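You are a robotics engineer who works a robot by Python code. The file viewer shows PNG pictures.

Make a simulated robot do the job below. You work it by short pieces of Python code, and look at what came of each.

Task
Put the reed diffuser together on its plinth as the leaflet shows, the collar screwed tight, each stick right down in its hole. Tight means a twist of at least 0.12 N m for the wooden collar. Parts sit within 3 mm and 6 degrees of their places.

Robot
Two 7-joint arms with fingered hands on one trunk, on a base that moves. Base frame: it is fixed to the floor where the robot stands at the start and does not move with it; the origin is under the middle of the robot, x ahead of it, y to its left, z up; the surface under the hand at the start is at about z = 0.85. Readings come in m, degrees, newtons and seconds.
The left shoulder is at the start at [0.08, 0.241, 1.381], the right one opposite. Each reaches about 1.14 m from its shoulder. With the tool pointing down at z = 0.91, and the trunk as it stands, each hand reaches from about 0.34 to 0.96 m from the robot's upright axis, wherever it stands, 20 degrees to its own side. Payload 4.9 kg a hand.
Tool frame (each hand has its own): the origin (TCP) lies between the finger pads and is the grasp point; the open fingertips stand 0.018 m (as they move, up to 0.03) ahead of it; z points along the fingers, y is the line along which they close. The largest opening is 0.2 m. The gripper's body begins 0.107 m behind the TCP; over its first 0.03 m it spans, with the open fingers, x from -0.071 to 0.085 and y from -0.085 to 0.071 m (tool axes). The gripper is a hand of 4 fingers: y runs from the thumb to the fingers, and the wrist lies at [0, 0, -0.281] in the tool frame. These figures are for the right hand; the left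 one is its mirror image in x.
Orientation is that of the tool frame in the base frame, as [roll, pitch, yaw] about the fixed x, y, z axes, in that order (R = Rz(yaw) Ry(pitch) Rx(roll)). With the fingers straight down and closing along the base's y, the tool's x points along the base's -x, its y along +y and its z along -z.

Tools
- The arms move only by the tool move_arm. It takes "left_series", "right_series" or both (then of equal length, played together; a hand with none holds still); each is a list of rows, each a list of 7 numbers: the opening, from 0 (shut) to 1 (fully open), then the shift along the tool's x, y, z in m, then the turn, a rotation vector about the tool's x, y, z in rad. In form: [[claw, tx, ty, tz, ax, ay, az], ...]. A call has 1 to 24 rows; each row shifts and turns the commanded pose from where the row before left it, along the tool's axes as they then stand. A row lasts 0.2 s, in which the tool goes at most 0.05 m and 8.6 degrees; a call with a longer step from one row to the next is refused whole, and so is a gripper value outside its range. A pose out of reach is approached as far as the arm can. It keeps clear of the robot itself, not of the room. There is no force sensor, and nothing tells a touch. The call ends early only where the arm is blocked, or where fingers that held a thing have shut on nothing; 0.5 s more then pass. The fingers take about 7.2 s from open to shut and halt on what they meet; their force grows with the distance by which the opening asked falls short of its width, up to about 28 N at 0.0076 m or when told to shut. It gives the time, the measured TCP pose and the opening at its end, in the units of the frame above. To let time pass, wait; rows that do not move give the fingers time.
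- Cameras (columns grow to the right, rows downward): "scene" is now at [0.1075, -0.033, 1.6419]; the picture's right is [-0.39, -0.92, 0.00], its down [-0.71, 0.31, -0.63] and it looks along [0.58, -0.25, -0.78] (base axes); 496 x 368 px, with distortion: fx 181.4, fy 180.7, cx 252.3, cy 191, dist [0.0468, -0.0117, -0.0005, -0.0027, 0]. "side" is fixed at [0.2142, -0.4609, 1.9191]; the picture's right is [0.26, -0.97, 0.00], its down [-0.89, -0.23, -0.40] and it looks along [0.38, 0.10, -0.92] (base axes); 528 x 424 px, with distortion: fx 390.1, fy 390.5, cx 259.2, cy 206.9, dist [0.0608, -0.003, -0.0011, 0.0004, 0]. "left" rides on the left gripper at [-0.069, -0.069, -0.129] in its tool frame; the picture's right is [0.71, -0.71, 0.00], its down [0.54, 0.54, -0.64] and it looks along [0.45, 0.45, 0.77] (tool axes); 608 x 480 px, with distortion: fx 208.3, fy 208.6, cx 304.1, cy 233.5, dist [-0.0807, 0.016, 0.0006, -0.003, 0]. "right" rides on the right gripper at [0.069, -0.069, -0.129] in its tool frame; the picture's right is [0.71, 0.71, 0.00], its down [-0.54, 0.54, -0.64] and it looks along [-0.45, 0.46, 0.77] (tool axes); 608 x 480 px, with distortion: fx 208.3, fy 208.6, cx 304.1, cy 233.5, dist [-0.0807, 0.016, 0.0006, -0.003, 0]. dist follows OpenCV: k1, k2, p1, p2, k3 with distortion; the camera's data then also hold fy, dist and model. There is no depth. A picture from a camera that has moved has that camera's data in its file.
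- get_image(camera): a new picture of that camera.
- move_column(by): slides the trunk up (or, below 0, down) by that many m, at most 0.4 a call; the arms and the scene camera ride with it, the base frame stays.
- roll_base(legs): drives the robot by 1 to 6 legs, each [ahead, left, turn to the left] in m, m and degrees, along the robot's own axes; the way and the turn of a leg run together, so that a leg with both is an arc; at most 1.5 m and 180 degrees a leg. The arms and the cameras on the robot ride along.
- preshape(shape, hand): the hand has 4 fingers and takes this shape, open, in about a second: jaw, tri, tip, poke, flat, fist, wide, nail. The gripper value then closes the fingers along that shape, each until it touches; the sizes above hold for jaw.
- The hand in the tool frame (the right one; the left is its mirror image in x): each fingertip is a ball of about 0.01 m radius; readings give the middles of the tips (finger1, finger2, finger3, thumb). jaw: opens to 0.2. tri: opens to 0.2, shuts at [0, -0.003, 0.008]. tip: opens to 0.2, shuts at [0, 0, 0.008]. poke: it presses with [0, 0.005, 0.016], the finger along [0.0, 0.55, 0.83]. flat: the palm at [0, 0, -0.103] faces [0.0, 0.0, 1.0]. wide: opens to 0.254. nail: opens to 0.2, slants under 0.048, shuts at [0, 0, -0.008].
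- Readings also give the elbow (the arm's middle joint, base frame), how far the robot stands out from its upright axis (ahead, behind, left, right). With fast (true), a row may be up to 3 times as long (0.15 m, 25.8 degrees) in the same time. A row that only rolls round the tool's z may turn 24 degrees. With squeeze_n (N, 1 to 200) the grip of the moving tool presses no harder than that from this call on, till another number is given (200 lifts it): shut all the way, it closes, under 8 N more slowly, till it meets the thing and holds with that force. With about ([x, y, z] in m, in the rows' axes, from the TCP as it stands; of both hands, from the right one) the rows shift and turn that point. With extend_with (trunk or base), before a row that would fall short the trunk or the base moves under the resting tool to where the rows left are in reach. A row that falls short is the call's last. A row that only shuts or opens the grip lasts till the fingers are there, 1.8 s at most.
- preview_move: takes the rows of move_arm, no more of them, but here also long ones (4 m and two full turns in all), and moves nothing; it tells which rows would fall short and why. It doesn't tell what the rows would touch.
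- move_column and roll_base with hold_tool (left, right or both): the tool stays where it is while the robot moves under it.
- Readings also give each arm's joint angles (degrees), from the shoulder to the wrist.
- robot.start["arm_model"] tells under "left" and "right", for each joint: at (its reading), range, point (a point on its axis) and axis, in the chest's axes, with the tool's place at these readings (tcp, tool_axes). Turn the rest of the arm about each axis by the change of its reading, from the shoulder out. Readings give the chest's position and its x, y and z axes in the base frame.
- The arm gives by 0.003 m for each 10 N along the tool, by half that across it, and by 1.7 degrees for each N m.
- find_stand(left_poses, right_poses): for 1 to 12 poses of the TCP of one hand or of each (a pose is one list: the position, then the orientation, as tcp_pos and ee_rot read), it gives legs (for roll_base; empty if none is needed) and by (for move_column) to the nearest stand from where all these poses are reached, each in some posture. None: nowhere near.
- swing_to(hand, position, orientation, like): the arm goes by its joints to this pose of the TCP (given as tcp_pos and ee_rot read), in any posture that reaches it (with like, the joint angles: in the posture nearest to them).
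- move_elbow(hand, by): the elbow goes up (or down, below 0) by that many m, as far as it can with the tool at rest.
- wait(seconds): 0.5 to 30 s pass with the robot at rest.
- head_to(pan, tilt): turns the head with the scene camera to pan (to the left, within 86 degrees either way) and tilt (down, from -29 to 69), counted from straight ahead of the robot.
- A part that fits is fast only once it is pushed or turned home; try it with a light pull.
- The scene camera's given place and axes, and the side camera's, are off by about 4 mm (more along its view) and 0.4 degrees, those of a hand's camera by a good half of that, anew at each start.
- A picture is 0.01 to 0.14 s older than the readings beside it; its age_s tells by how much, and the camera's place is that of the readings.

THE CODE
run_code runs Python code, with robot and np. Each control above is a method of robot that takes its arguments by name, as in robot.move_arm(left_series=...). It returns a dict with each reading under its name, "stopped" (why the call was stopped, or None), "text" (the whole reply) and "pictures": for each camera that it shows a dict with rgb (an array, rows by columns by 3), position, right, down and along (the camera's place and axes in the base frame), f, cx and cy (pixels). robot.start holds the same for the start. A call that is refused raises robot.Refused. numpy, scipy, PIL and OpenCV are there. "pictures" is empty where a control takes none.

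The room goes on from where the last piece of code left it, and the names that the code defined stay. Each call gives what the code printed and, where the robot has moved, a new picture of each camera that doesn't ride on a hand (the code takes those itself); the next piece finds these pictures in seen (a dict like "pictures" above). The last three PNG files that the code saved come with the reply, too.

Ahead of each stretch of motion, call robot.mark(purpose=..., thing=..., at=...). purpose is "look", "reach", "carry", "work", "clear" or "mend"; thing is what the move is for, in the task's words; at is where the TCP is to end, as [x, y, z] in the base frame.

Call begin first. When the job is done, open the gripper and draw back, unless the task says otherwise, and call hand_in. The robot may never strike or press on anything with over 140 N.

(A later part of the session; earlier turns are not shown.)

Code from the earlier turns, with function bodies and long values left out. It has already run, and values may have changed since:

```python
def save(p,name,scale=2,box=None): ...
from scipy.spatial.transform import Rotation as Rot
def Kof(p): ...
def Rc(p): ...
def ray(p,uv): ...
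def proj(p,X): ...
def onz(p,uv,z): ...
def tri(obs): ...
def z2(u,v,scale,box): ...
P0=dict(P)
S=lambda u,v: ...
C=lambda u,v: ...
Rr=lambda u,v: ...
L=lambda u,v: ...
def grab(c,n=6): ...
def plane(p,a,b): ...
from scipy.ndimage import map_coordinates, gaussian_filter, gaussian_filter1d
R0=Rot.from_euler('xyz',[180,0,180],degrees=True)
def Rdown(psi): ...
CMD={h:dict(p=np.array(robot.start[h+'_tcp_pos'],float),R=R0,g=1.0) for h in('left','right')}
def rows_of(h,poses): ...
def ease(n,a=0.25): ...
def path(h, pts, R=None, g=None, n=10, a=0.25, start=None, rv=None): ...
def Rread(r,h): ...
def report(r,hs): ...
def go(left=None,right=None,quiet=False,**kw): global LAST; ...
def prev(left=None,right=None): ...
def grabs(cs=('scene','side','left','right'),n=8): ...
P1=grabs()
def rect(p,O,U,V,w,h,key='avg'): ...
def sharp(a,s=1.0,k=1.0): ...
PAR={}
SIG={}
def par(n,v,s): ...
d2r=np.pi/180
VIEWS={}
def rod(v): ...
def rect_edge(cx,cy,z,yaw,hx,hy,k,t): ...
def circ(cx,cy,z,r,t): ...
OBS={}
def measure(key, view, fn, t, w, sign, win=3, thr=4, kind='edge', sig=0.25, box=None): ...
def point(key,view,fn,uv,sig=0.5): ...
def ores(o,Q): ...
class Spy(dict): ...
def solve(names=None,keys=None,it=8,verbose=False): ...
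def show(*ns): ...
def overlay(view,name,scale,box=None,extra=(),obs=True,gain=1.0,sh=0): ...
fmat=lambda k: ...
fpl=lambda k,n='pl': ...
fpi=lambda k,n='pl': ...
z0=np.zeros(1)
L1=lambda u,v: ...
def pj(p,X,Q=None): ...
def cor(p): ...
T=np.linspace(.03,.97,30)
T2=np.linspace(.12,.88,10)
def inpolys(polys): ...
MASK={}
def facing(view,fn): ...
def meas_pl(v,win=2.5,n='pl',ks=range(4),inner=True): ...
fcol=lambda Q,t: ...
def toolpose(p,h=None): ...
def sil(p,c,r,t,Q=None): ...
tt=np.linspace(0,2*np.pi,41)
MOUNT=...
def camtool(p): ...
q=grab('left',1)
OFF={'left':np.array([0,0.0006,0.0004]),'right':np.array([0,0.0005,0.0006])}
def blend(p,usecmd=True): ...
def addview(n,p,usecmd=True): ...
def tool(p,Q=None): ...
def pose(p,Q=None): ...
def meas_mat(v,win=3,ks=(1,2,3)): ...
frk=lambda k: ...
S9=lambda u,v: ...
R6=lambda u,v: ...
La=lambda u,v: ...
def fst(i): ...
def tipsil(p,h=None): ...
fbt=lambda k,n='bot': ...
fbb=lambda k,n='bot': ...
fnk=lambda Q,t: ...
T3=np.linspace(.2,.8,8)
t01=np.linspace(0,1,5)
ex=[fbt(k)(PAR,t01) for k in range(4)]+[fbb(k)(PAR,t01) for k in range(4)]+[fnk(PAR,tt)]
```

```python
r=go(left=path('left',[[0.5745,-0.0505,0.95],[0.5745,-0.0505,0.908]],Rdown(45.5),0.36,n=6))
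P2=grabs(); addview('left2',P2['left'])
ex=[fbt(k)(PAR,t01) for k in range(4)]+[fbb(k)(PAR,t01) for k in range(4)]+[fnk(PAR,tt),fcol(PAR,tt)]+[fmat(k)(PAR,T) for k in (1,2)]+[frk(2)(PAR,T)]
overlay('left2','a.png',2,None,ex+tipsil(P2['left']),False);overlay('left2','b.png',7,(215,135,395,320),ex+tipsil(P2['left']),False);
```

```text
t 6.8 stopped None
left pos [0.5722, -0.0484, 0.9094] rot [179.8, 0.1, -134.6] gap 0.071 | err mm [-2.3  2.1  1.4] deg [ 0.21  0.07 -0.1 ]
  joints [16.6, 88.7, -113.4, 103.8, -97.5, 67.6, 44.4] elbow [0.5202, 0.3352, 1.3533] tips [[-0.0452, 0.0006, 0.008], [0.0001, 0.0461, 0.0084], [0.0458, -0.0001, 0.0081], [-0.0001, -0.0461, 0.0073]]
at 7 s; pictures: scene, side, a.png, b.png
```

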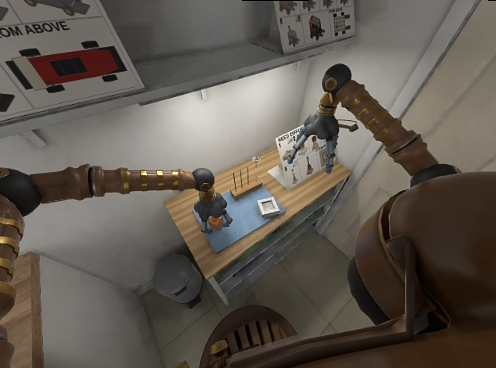

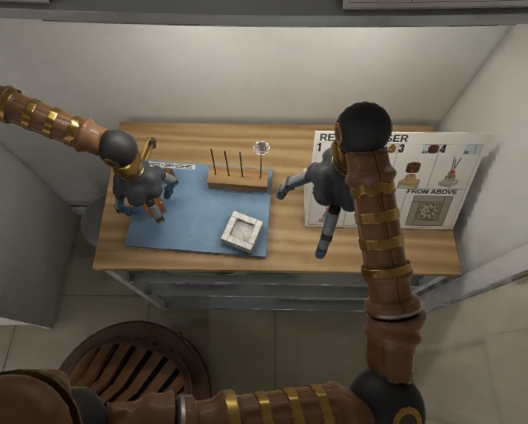

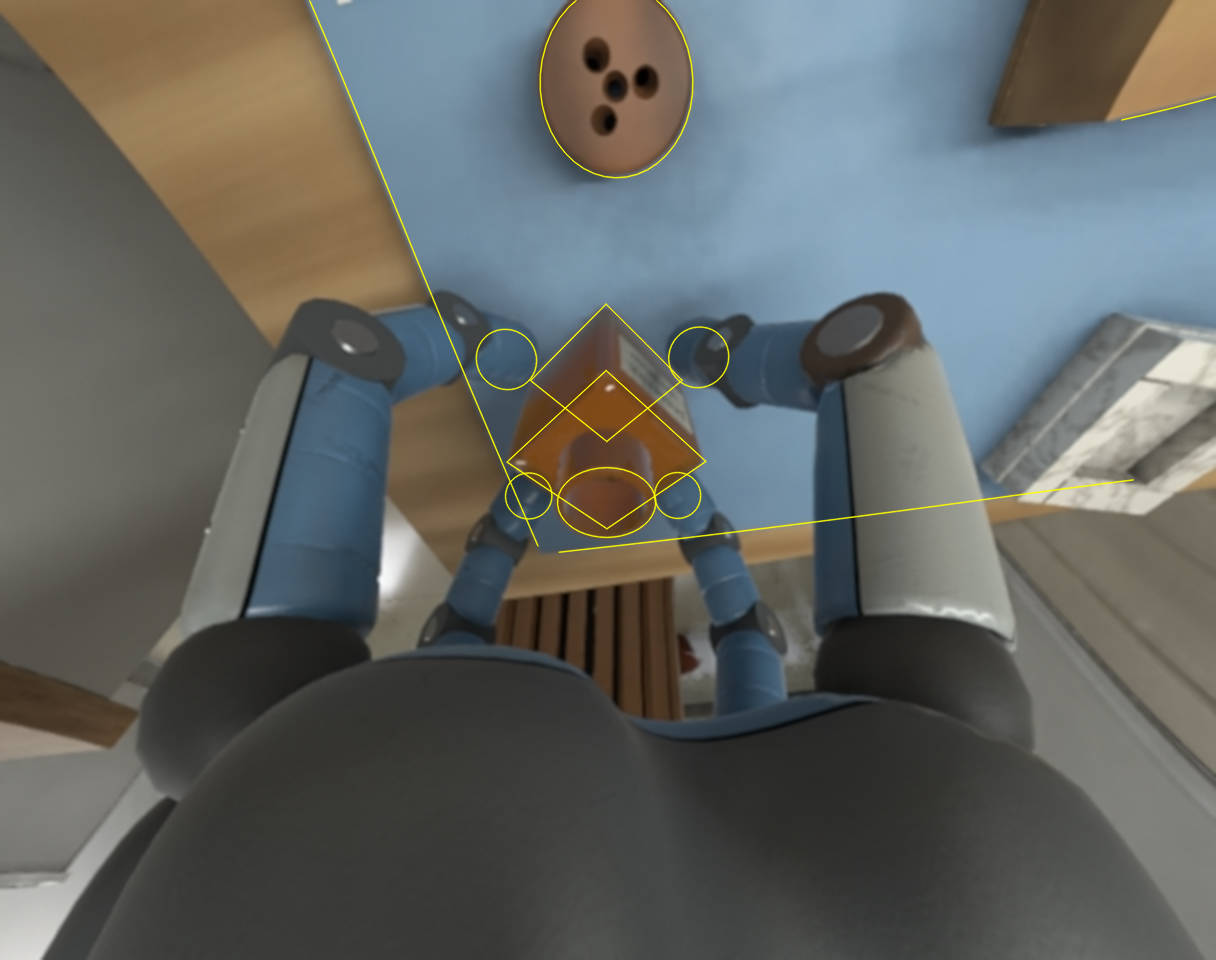

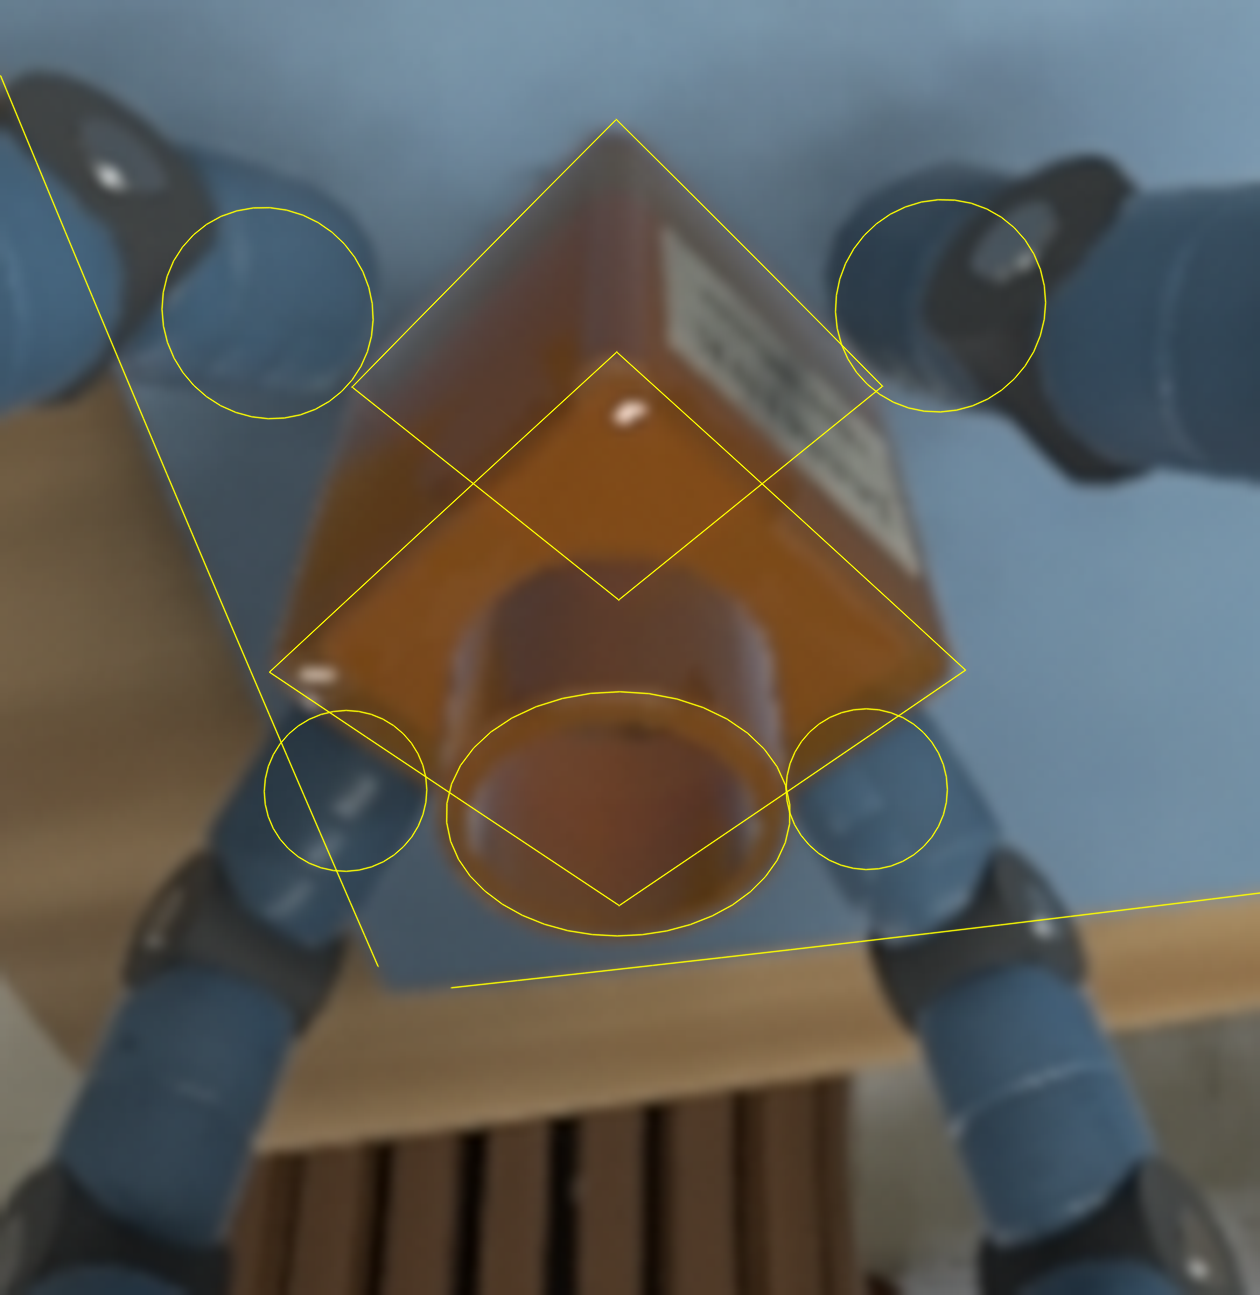

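```python
MASK['left2']=inpolys([[(280,300),(450,285),(540,335),(535,385),(400,410),(380,660),(140,700)],[(665,315),(920,290),(1020,640),(815,640),(815,415),(670,400)],[(555,490),(510,460),(410,650),(490,650)],[(650,490),(700,460),(800,700),(715,700)]])
meas_mat('left2',4,(1,2)); meas_pl('left2',5)
measure(('col',),'left2',fcol,np.linspace(0,2*np.pi,30,endpoint=False),[0,0,1],1,4)
measure(('rack',2),'left2',frk(2),np.linspace(.02,.2,10),[1,0,0],-1,4,8);measure(('rack',1),'left2',frk(1),np.linspace(.5,.95,10),[1,0,0],-1,5,8)
point(('rackfoot',),'left2',lambda Q:np.r_[frk(2)(Q,z0)[0][:2],Q['mat'][2]],z2(990,125,2,(0,0)),0.8)
for k,t_ in{0:T3,3:T3,1:np.linspace(.1,.35,6),2:np.linspace(.65,.9,6)}.items(): measure(('bot',k),'left2',fbb(k) if k in(0,3) else fbt(k),t_,[-1,0,1],1,3,4)
SIG['v_left2'][:3]=0.0007
solve(); show('bot','bdim','mat','pl','col','m_left','v_left2','i_left'); print(camtool(P2['left'])[0],tool(P2['left'])[0])
for k,o in OBS.items():
    if k[1]=='left2': print(k,len(o['t']),np.median(ores(o,PAR)).round(2))
overlay('left2','a.png',2);overlay('left2','b.png',12,(265,0,350,92),obs=False,gain=1.6,sh=1);
```

```text
bot [ 0.5736 -0.0494  0.7952] +- [0.0009 0.0009 0.0041]
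bdim [0.0251 0.061  0.0154 0.0827] +- [0.0001 0.0003 0.0002 0.0005]
mat [ 0.6164 -0.1785  0.8572  0.177   0.1397  0.1994] +- [0.001  0.001  0.0017 0.0023 0.0004 0.0005]
pl [ 0.563  -0.3183  0.8879 -0.1252  0.0452  0.0248] +- [0.0011 0.0011 0.0017 0.0033 0.0001 0.0002]
col [ 0.677  -0.0517  0.8811  0.0213] +- [0.0009 0.0009 0.0025 0.0002]
m_left [ 0.0006 -0.0007  0.008  -0.0008  0.0058  0.0017] +- [0.001  0.0012 0.0015 0.0019 0.0021 0.0018]
v_left2 [-0.0006 -0.0003 -0.0008 -0.0005  0.0012  0.0009] +- [0.0004 0.0004 0.0004 0.001  0.0011 0.001 ]
i_left [ 0.0008 -0.0002 -0.5113 -0.3768 -0.0019] +- [0.0015 0.0005 0.3697 0.4017 0.0008]
[ 0.5731 -0.0473  0.9098] [ 0.5727 -0.0488  0.9084]
(('mat', 1), 'left2') 13 -0.01
(('mat', 2), 'left2') 7 -0.41
(('plo', 1), 'left2') 10 0.05
(('plo', 2), 'left2') 10 0.2
(('pli', 2), 'left2') 10 -0.06
(('plo', 3), 'left2') 4 -0.72
(('pli', 3), 'left2') 6 0.84
(('col',), 'left2') 24 -0.0
(('rack', 2), 'left2') 6 -0.01
(('rack', 1), 'left2') 6 0.02
(('rackfoot',), 'left2') 2 -0.94
(('bot', 0), 'left2') 8 -0.1
(('bot', 3), 'left2') 8 -0.18
(('bot', 1), 'left2') 6 -0.01
(('bot', 2), 'left2') 6 -0.01
at 7 s; pictures: a.png, b.png
```

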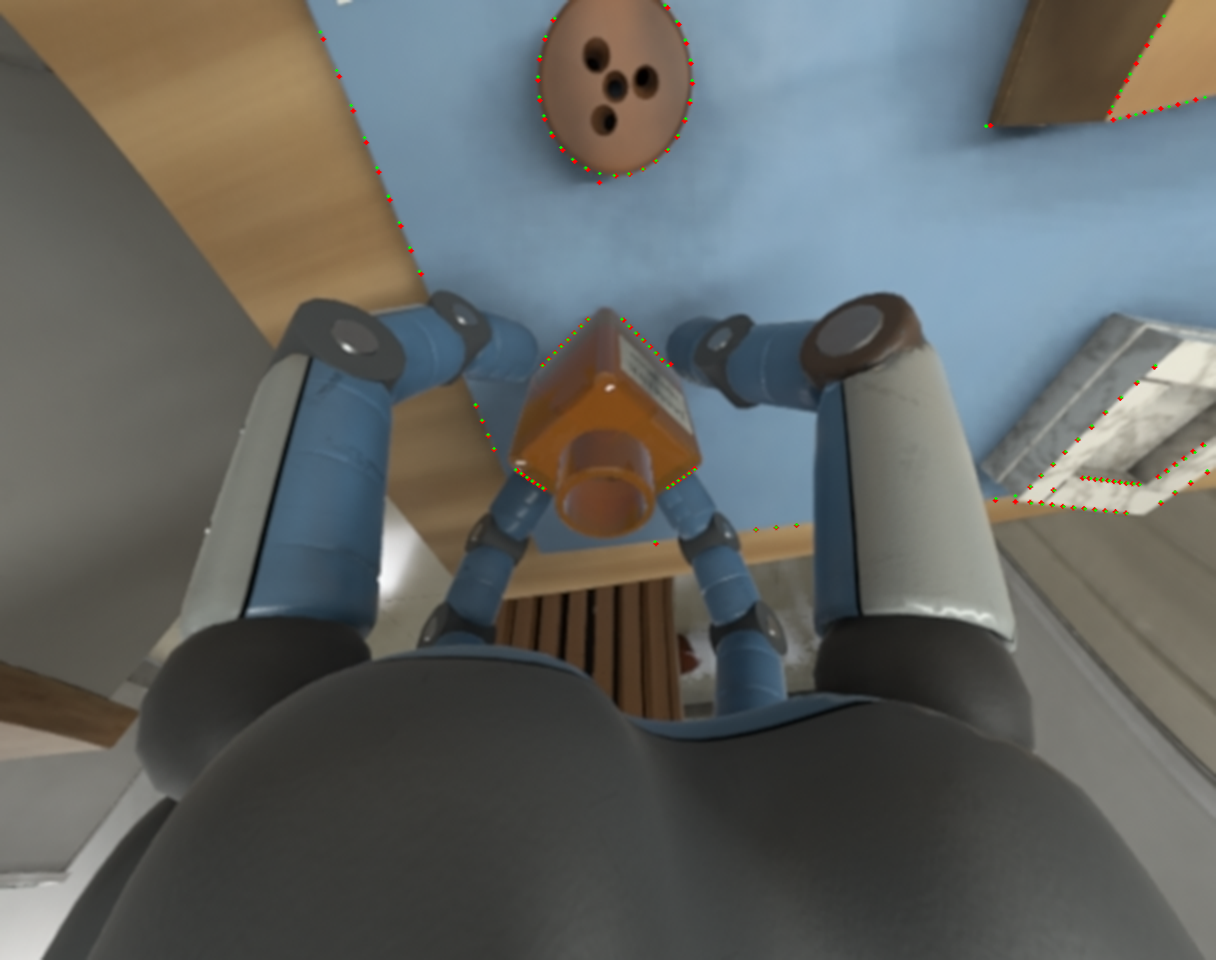

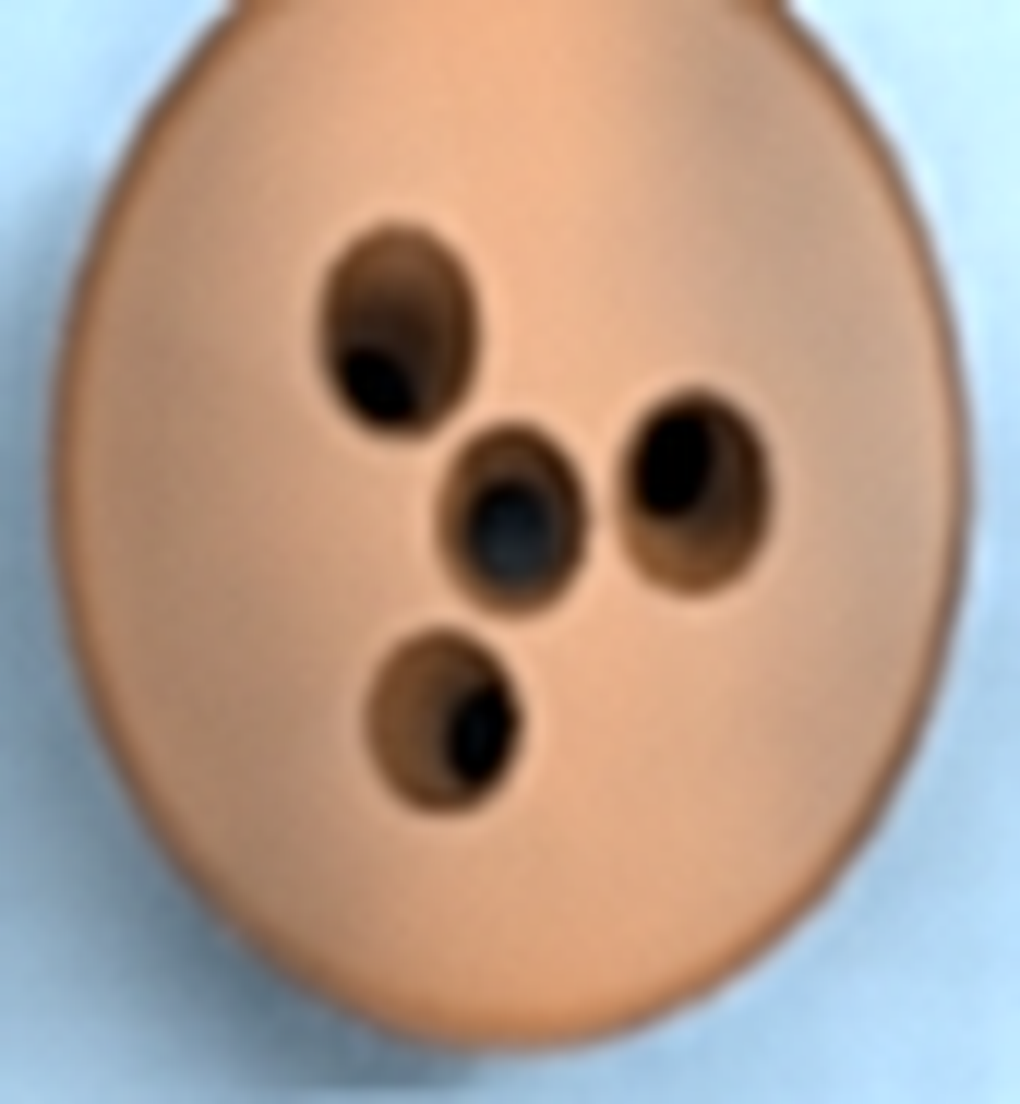

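```python
def hold(h,g,n=1): return [(CMD[h]['p'].copy(),CMD[h]['R'],g)]*n
r=go(left=hold('left',0.0,1),squeeze_n=15)
print(r['text'])
P3=grabs(('left','side')); addview('left3',P3['left'],False); print(camtool(P3['left'])[0])
ex=[fbt(k)(PAR,t01) for k in range(4)]+[fbb(k)(PAR,t01) for k in range(4)]+[fnk(PAR,tt),fcol(PAR,tt)]+[fmat(k)(PAR,T) for k in (1,2)]+[frk(2)(PAR,T)]
overlay('left3','b.png',4,(165,0,445,320),ex+tipsil(P3['left']),False);
```

```text
t 8.4 stopped None
left pos [0.5723, -0.0485, 0.9089] rot [179.8, 0.1, -134.6] gap 0.0479 | err mm [-2.2  2.   0.9] deg [ 0.21  0.07 -0.1 ]
  joints [16.6, 88.6, -113.4, 103.8, -97.5, 67.6, 44.4] elbow [0.5193, 0.3322, 1.353] tips [[-0.0315, 0.0005, 0.0071], [0.0002, 0.0327, 0.0082], [0.0331, 0.0001, 0.008], [0.0002, -0.0329, 0.0081]]
t: 8.4
left_tcp_pos: [0.5723, -0.0485, 0.9089]
left_ee_rot: [179.8, 0.1, -134.6]
left_finger_gap: 0.0479
left_shape: jaw
left_fingertips: [[-0.0315, 0.0005, 0.0071], [0.0002, 0.0327, 0.0082], [0.0331, 0.0001, 0.008], [0.0002, -0.0329, 0.0081]]
left_joint angles: [16.6, 88.6, -113.4, 103.8, -97.5, 67.6, 44.4]
left_elbow: [0.5193, 0.3322, 1.353]
right_tcp_pos: [0.5806, -0.5231, 1.146]
right_ee_rot: [179.9, -0.1, 179.9]
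right_finger_gap: 0.1997
right_shape: jaw
right_fingertips: [[0.1097, 0.0, 0.0081], [0.0004, 0.1091, 0.0084], [-0.1086, 0.0003, 0.0085], [-0.0004, -0.1105, 0.0075]]
right_joint angles: [76.2, 72.3, -68.3, 108.4, 78.6, -115.4, -63.9]
right_elbow: [0.2191, -0.6503, 1.2604]
left joints allow a turn about the tool's z of: [210.0, -130.0]
trunk travel left (down, up): [-0.399, 0.441]
robot x, y, heading: [0.0054, -0.0047, -0.0]
stands out: [0.701, 0.3, 0.405, 0.74]
chest position: [0.0062, -0.0035, 1.3808]
chest axes: [[1.0, 0.0, -0.0045], [0.0, 1.0, 0.0022], [0.0045, -0.0022, 1.0]]
head pan, tilt: [-23.2, 50.7]
[ 0.5731 -0.0474  0.9093]
at 8 s; pictures: scene, side, b.png
```

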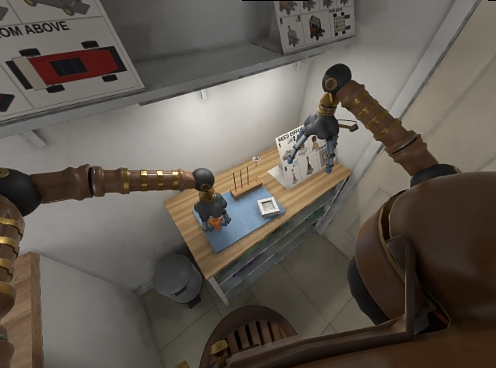

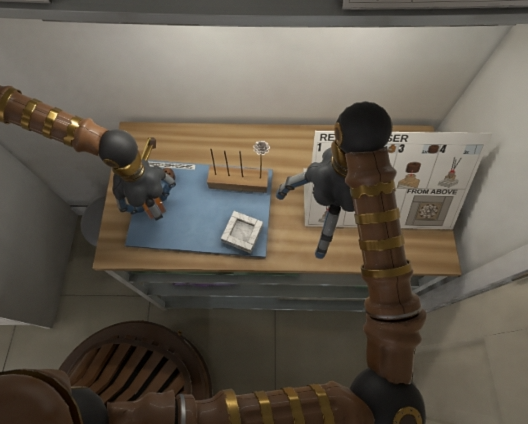

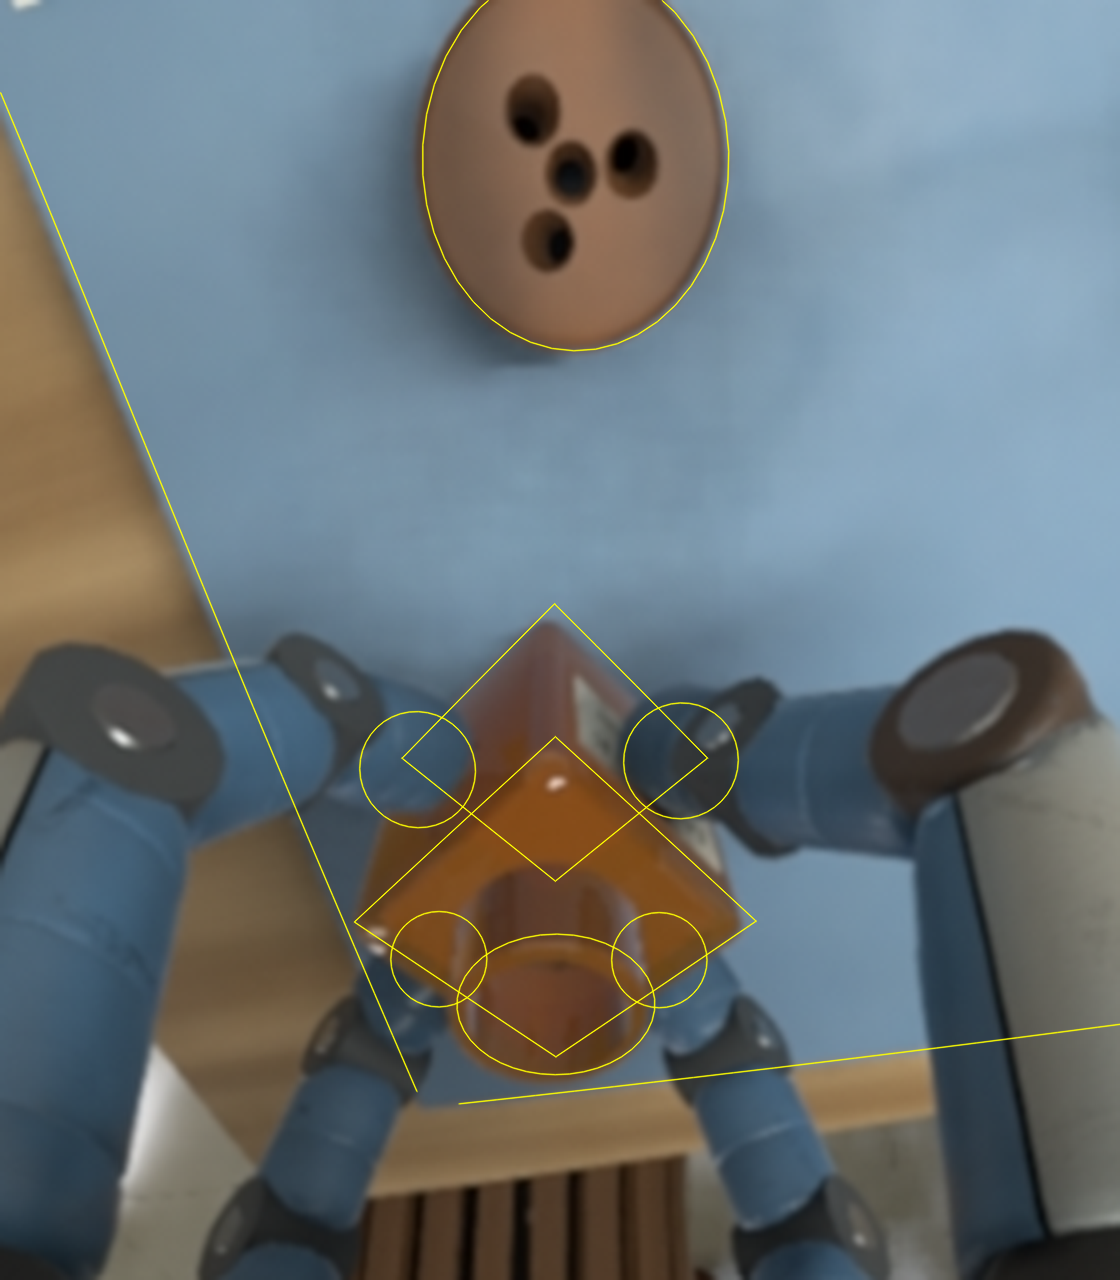

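```python
p0=CMD['left']['p']
ps=path('left',[p0+[0,0,.09],[0.56,-0.17,0.97],[0.564,-0.319,1.0],[0.564,-0.319,0.950]],None,0.0,n=24,a=0.2,rv=np.radians([0,0,-97.2-45.5]))
print(np.array([q[0] for q in ps])[::2], np.abs(np.array(rows_of('left',ps))).max(0))
r=prev(left=ps)
if 'every row' in r['text']:
    robot.mark(purpose="carry",thing="bottle",at=[0.563,-0.318,0.924])
    r=robot.preshape(shape='tip',hand='right'); LAST=r; print(r['right_fingertips'],r['right_finger_gap'])
    pr_=[(CMD['right']['p'],CMD['right']['R'],max(0.15,1-(i+1)*0.04)) for i in range(24)]
    r=go(left=ps,right=pr_)
    P4=grabs(); addview('left4',P4['left'],False); addview('right4',P4['right'],False); print(camtool(P4['left'])[0])
    exp=[fpl(k)(PAR,t01) for k in range(4)]+[fpi(k)(PAR,t01) for k in range(4)]+[fmat(k)(PAR,T) for k in (2,3)]+[frk(2)(PAR,T)]
    overlay('left4','a.png',2,None,exp,False);overlay('left4','b.png',7,(215,95,395,290),exp,False);overlay('right4','c.png',2,None,exp,False);
```

```text
[[ 0.5745 -0.0505  0.9099]
 [ 0.5743 -0.0522  0.924 ]
 [ 0.5732 -0.0627  0.9454]
 [ 0.5711 -0.0864  0.9623]
 [ 0.5688 -0.1194  0.9723]
 [ 0.5667 -0.1584  0.9778]
 [ 0.565  -0.2002  0.9802]
 [ 0.564  -0.2411  0.9801]
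 [ 0.5637 -0.2772  0.9769]
 [ 0.5638 -0.3043  0.9695]
 [ 0.564  -0.317   0.9587]
 [ 0.564  -0.319   0.9511]] [0.     0.0141 0.02   0.0111 0.     0.     0.1297]
every row is in reach
left fingertips at the last pose, as now bent (base frame): [[0.558, -0.348, 0.944], [0.595, -0.321, 0.943], [0.567, -0.284, 0.943], [0.53, -0.312, 0.943]]
[[0.1454, 0.0, -0.0126], [0.0004, 0.1091, 0.0084], [-0.1451, -0.0009, -0.0121], [-0.0004, -0.1105, 0.0075]] 0.1997
t 15.3 stopped None
left pos [0.5619, -0.3177, 0.9507] rot [179.9, -0.1, 83.2] gap 0.0476 | err mm [-2.1  1.3  0.7] deg [ 0.09 -0.11  0.4 ]
  joints [-15.8, 87.0, -105.7, 71.6, -88.2, 74.1, -99.3] elbow [0.4971, 0.0817, 1.3479] tips [[-0.0312, 0.0012, 0.0077], [0.0003, 0.0337, 0.0073], [0.0332, -0.0001, 0.0081], [-0.0001, -0.032, 0.0085]]
right pos [0.5798, -0.5216, 1.146] rot [179.9, -0.1, 179.9] gap 0.0311 | err mm [0.2 1.9 1.4] deg [ 0.1  0.1 -0.1]
  joints [76.2, 72.3, -68.2, 109.0, 78.8, -115.6, -63.3] elbow [0.2191, -0.6503, 1.2604] tips [[0.1459, -0.0006, -0.0125], [-0.0011, 0.024, 0.0083], [-0.1456, 0.0005, -0.013], [0.0003, -0.0256, 0.0079]]
[ 0.5634 -0.3167  0.9507]
at 15 s; pictures: scene, side, a.png, b.png, c.png
```

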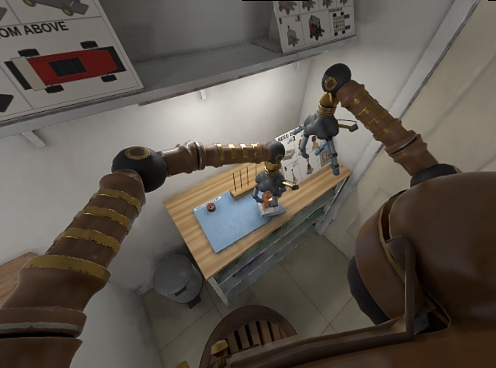

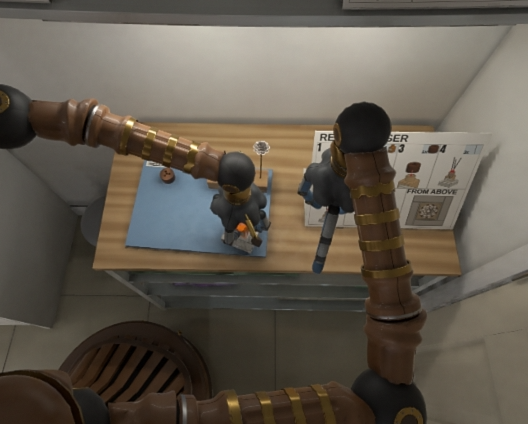

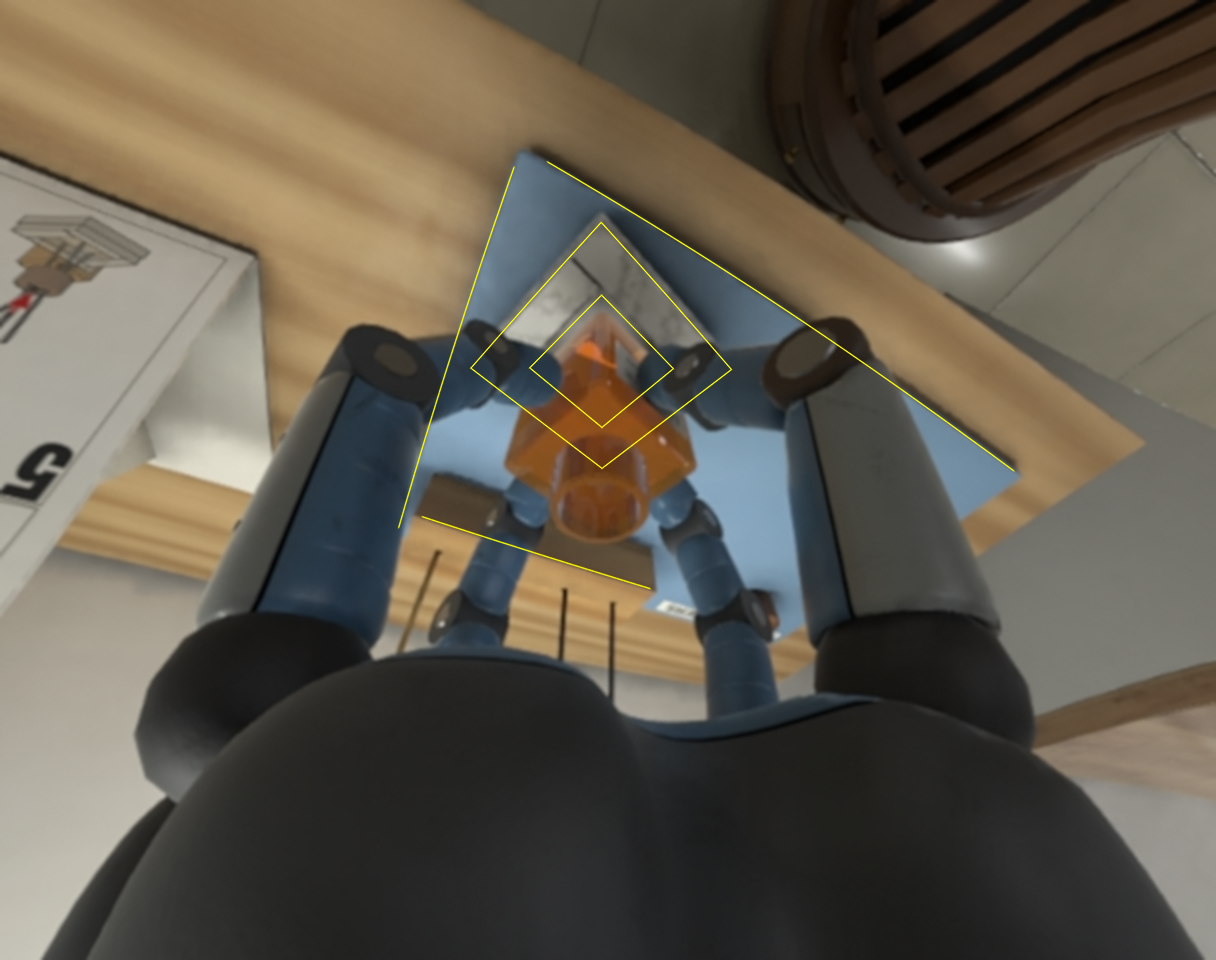

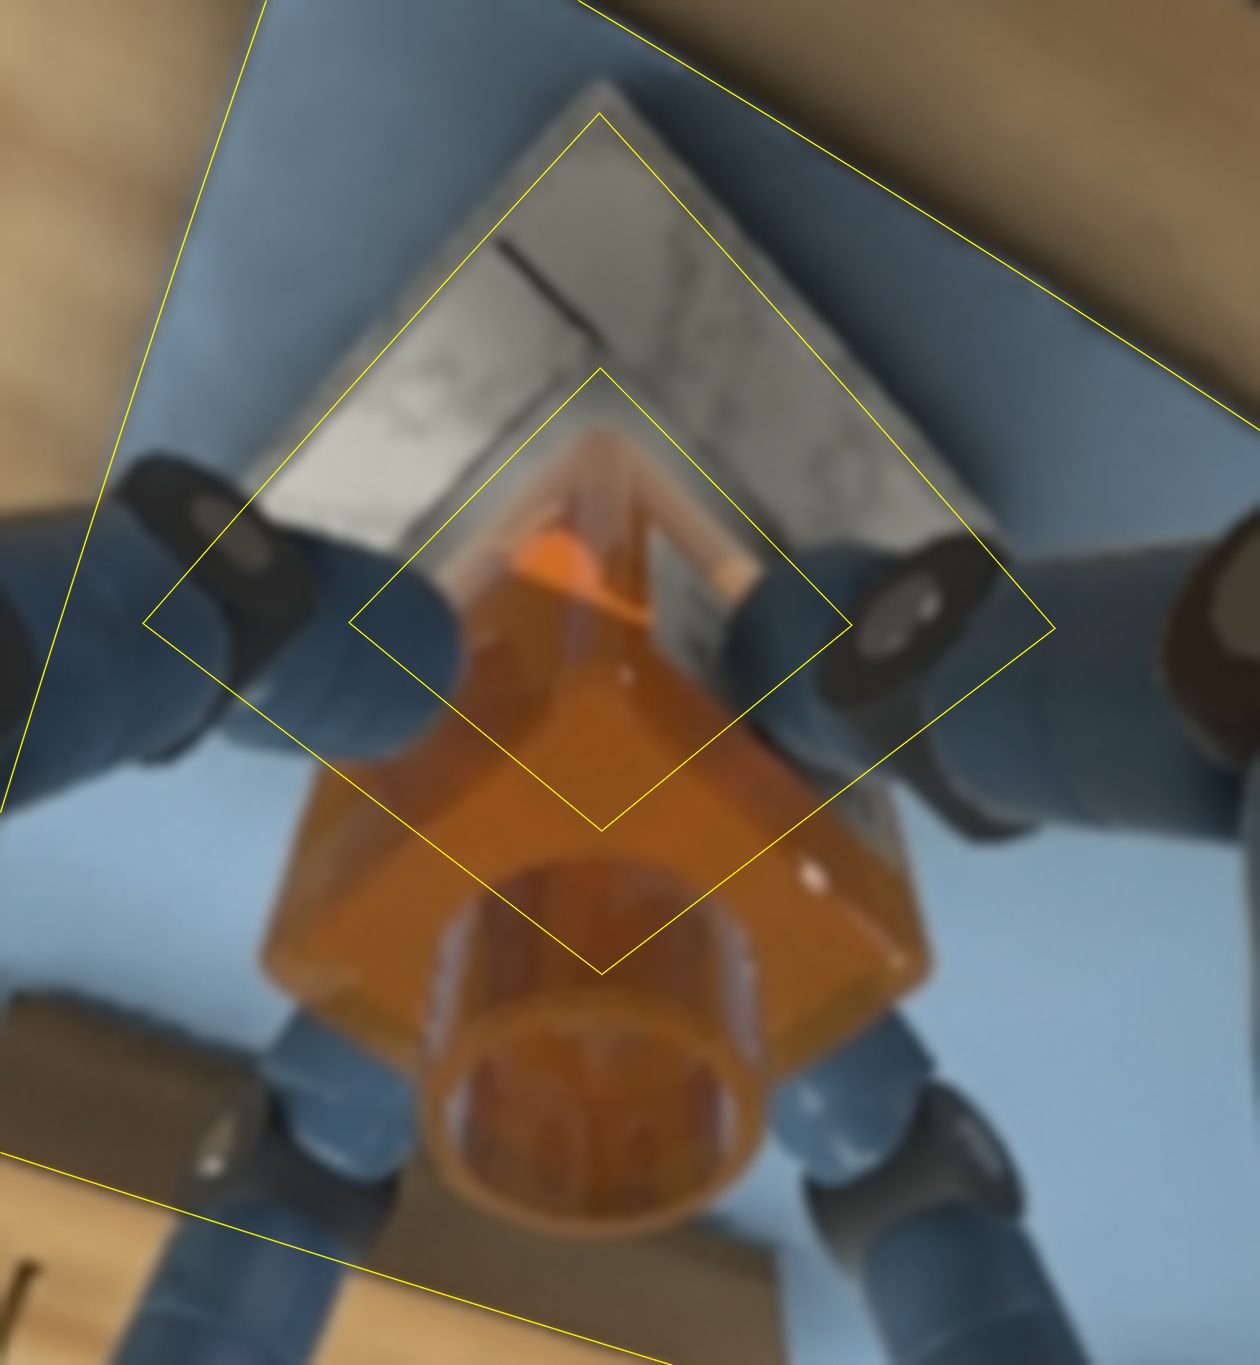

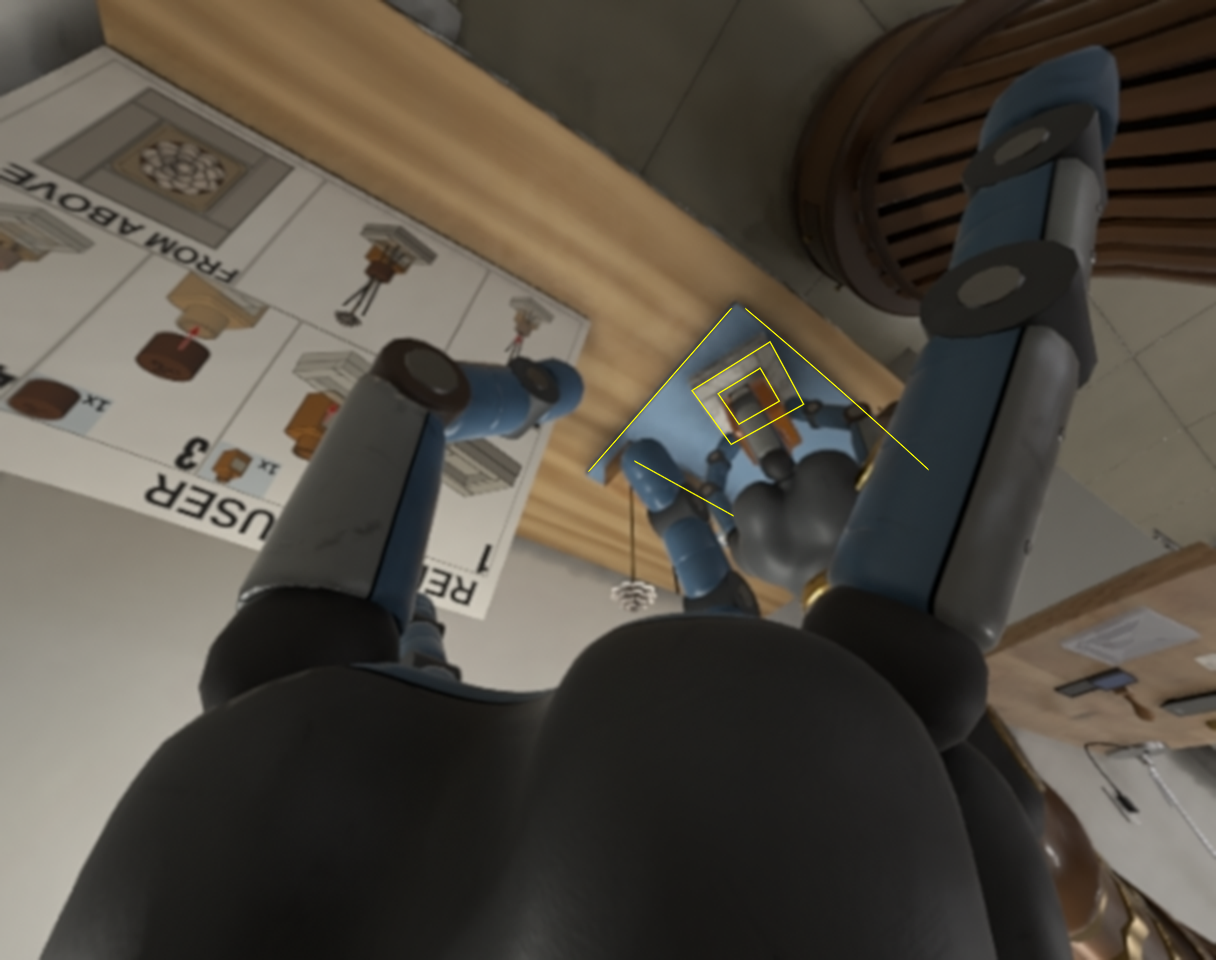

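```python
OFF['left']=np.array([-.0014,.0018,.0009]); OFF['right']=np.array([0.0002,.001,.001])
for n_,p_ in(('left1',P1['left']),('left2',P2['left']),('left4',P4['left'])): addview(n_,p_)
MASK['left4']=inpolys([[(340,325),(490,315),(560,350),(560,400),(420,430),(390,650),(140,700)],[(640,350),(850,315),(1000,630),(815,640),(785,430),(660,430)],[(545,500),(510,475),(425,640),(505,640)],[(655,500),(690,480),(780,600),(780,700),(705,700)],[(505,465),(600,310),(697,465),(640,540),(560,540)]])
meas_mat('left4',3)
measure(('rack',2),'left4',frk(2),np.linspace(.03,.97,25),[1,0,0],-1,3,8,box=MASK['left4'])
for i in(0,1,3): measure(('stick',i),'left4',fst(i),np.linspace(.008,.05,8),[1,1,0],-1,3,4,kind='line')
overlay('left4','a.png',14,(255,95,350,200),obs=False,gain=1.6,sh=1);overlay('left4','b.png',6,(190,225,400,360),obs=True);
p=VIEWS['left4']
for k in(2,3):
  for t_ in ((.88,.8,.72,.62) if k==2 else (.12,.2,.28,.38)):
    hs=np.arange(0.018,0.034,0.001)
    X=np.array([rect_edge(*PAR['pl'][:4],h if k==2 else .025,h if k==3 else .025,k,np.array([t_]))[0] for h in hs]); uv=pj(p,X)
    print(k,t_,np.round(map_coordinates(p['avg'][...,1],[uv[:,1],uv[:,0]],order=3)).astype(int))
print((hs*1000).round())
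```

```text
2 0.88 [107 108 114 115 112 107 103 101  94  85  85  88  88  88  89  92  98]
2 0.8 [107 112 117 120 117 115 114 112 105  94  94  99 103 104 102 101 102]
2 0.72 [102 110 118 121 120 117 114 110 105 101 103 106 103 100  96  94  97]
2 0.62 [105 112 119 120 113 107 102  98  91  85  90  98 103 105 105 105 106]
3 0.12 [106 108 114 117 115 113 111 111 105  93 103 117 121 123 125 129 130]
3 0.2 [109 113 121 129 130 128 126 124 116 100 107 127 133 132 131 132 137]
3 0.28 [110 117 125 132 133 130 128 129 124 105 107 128 137 138 137 137 140]
3 0.38 [115 120 130 139 141 139 138 138 132 114 132 163 171 171 170 169 167]
[18. 19. 20. 21. 22. 23. 24. 25. 26. 27. 28. 29. 30. 31. 32. 33. 34.]
at 15 s; pictures: a.png, b.png
```

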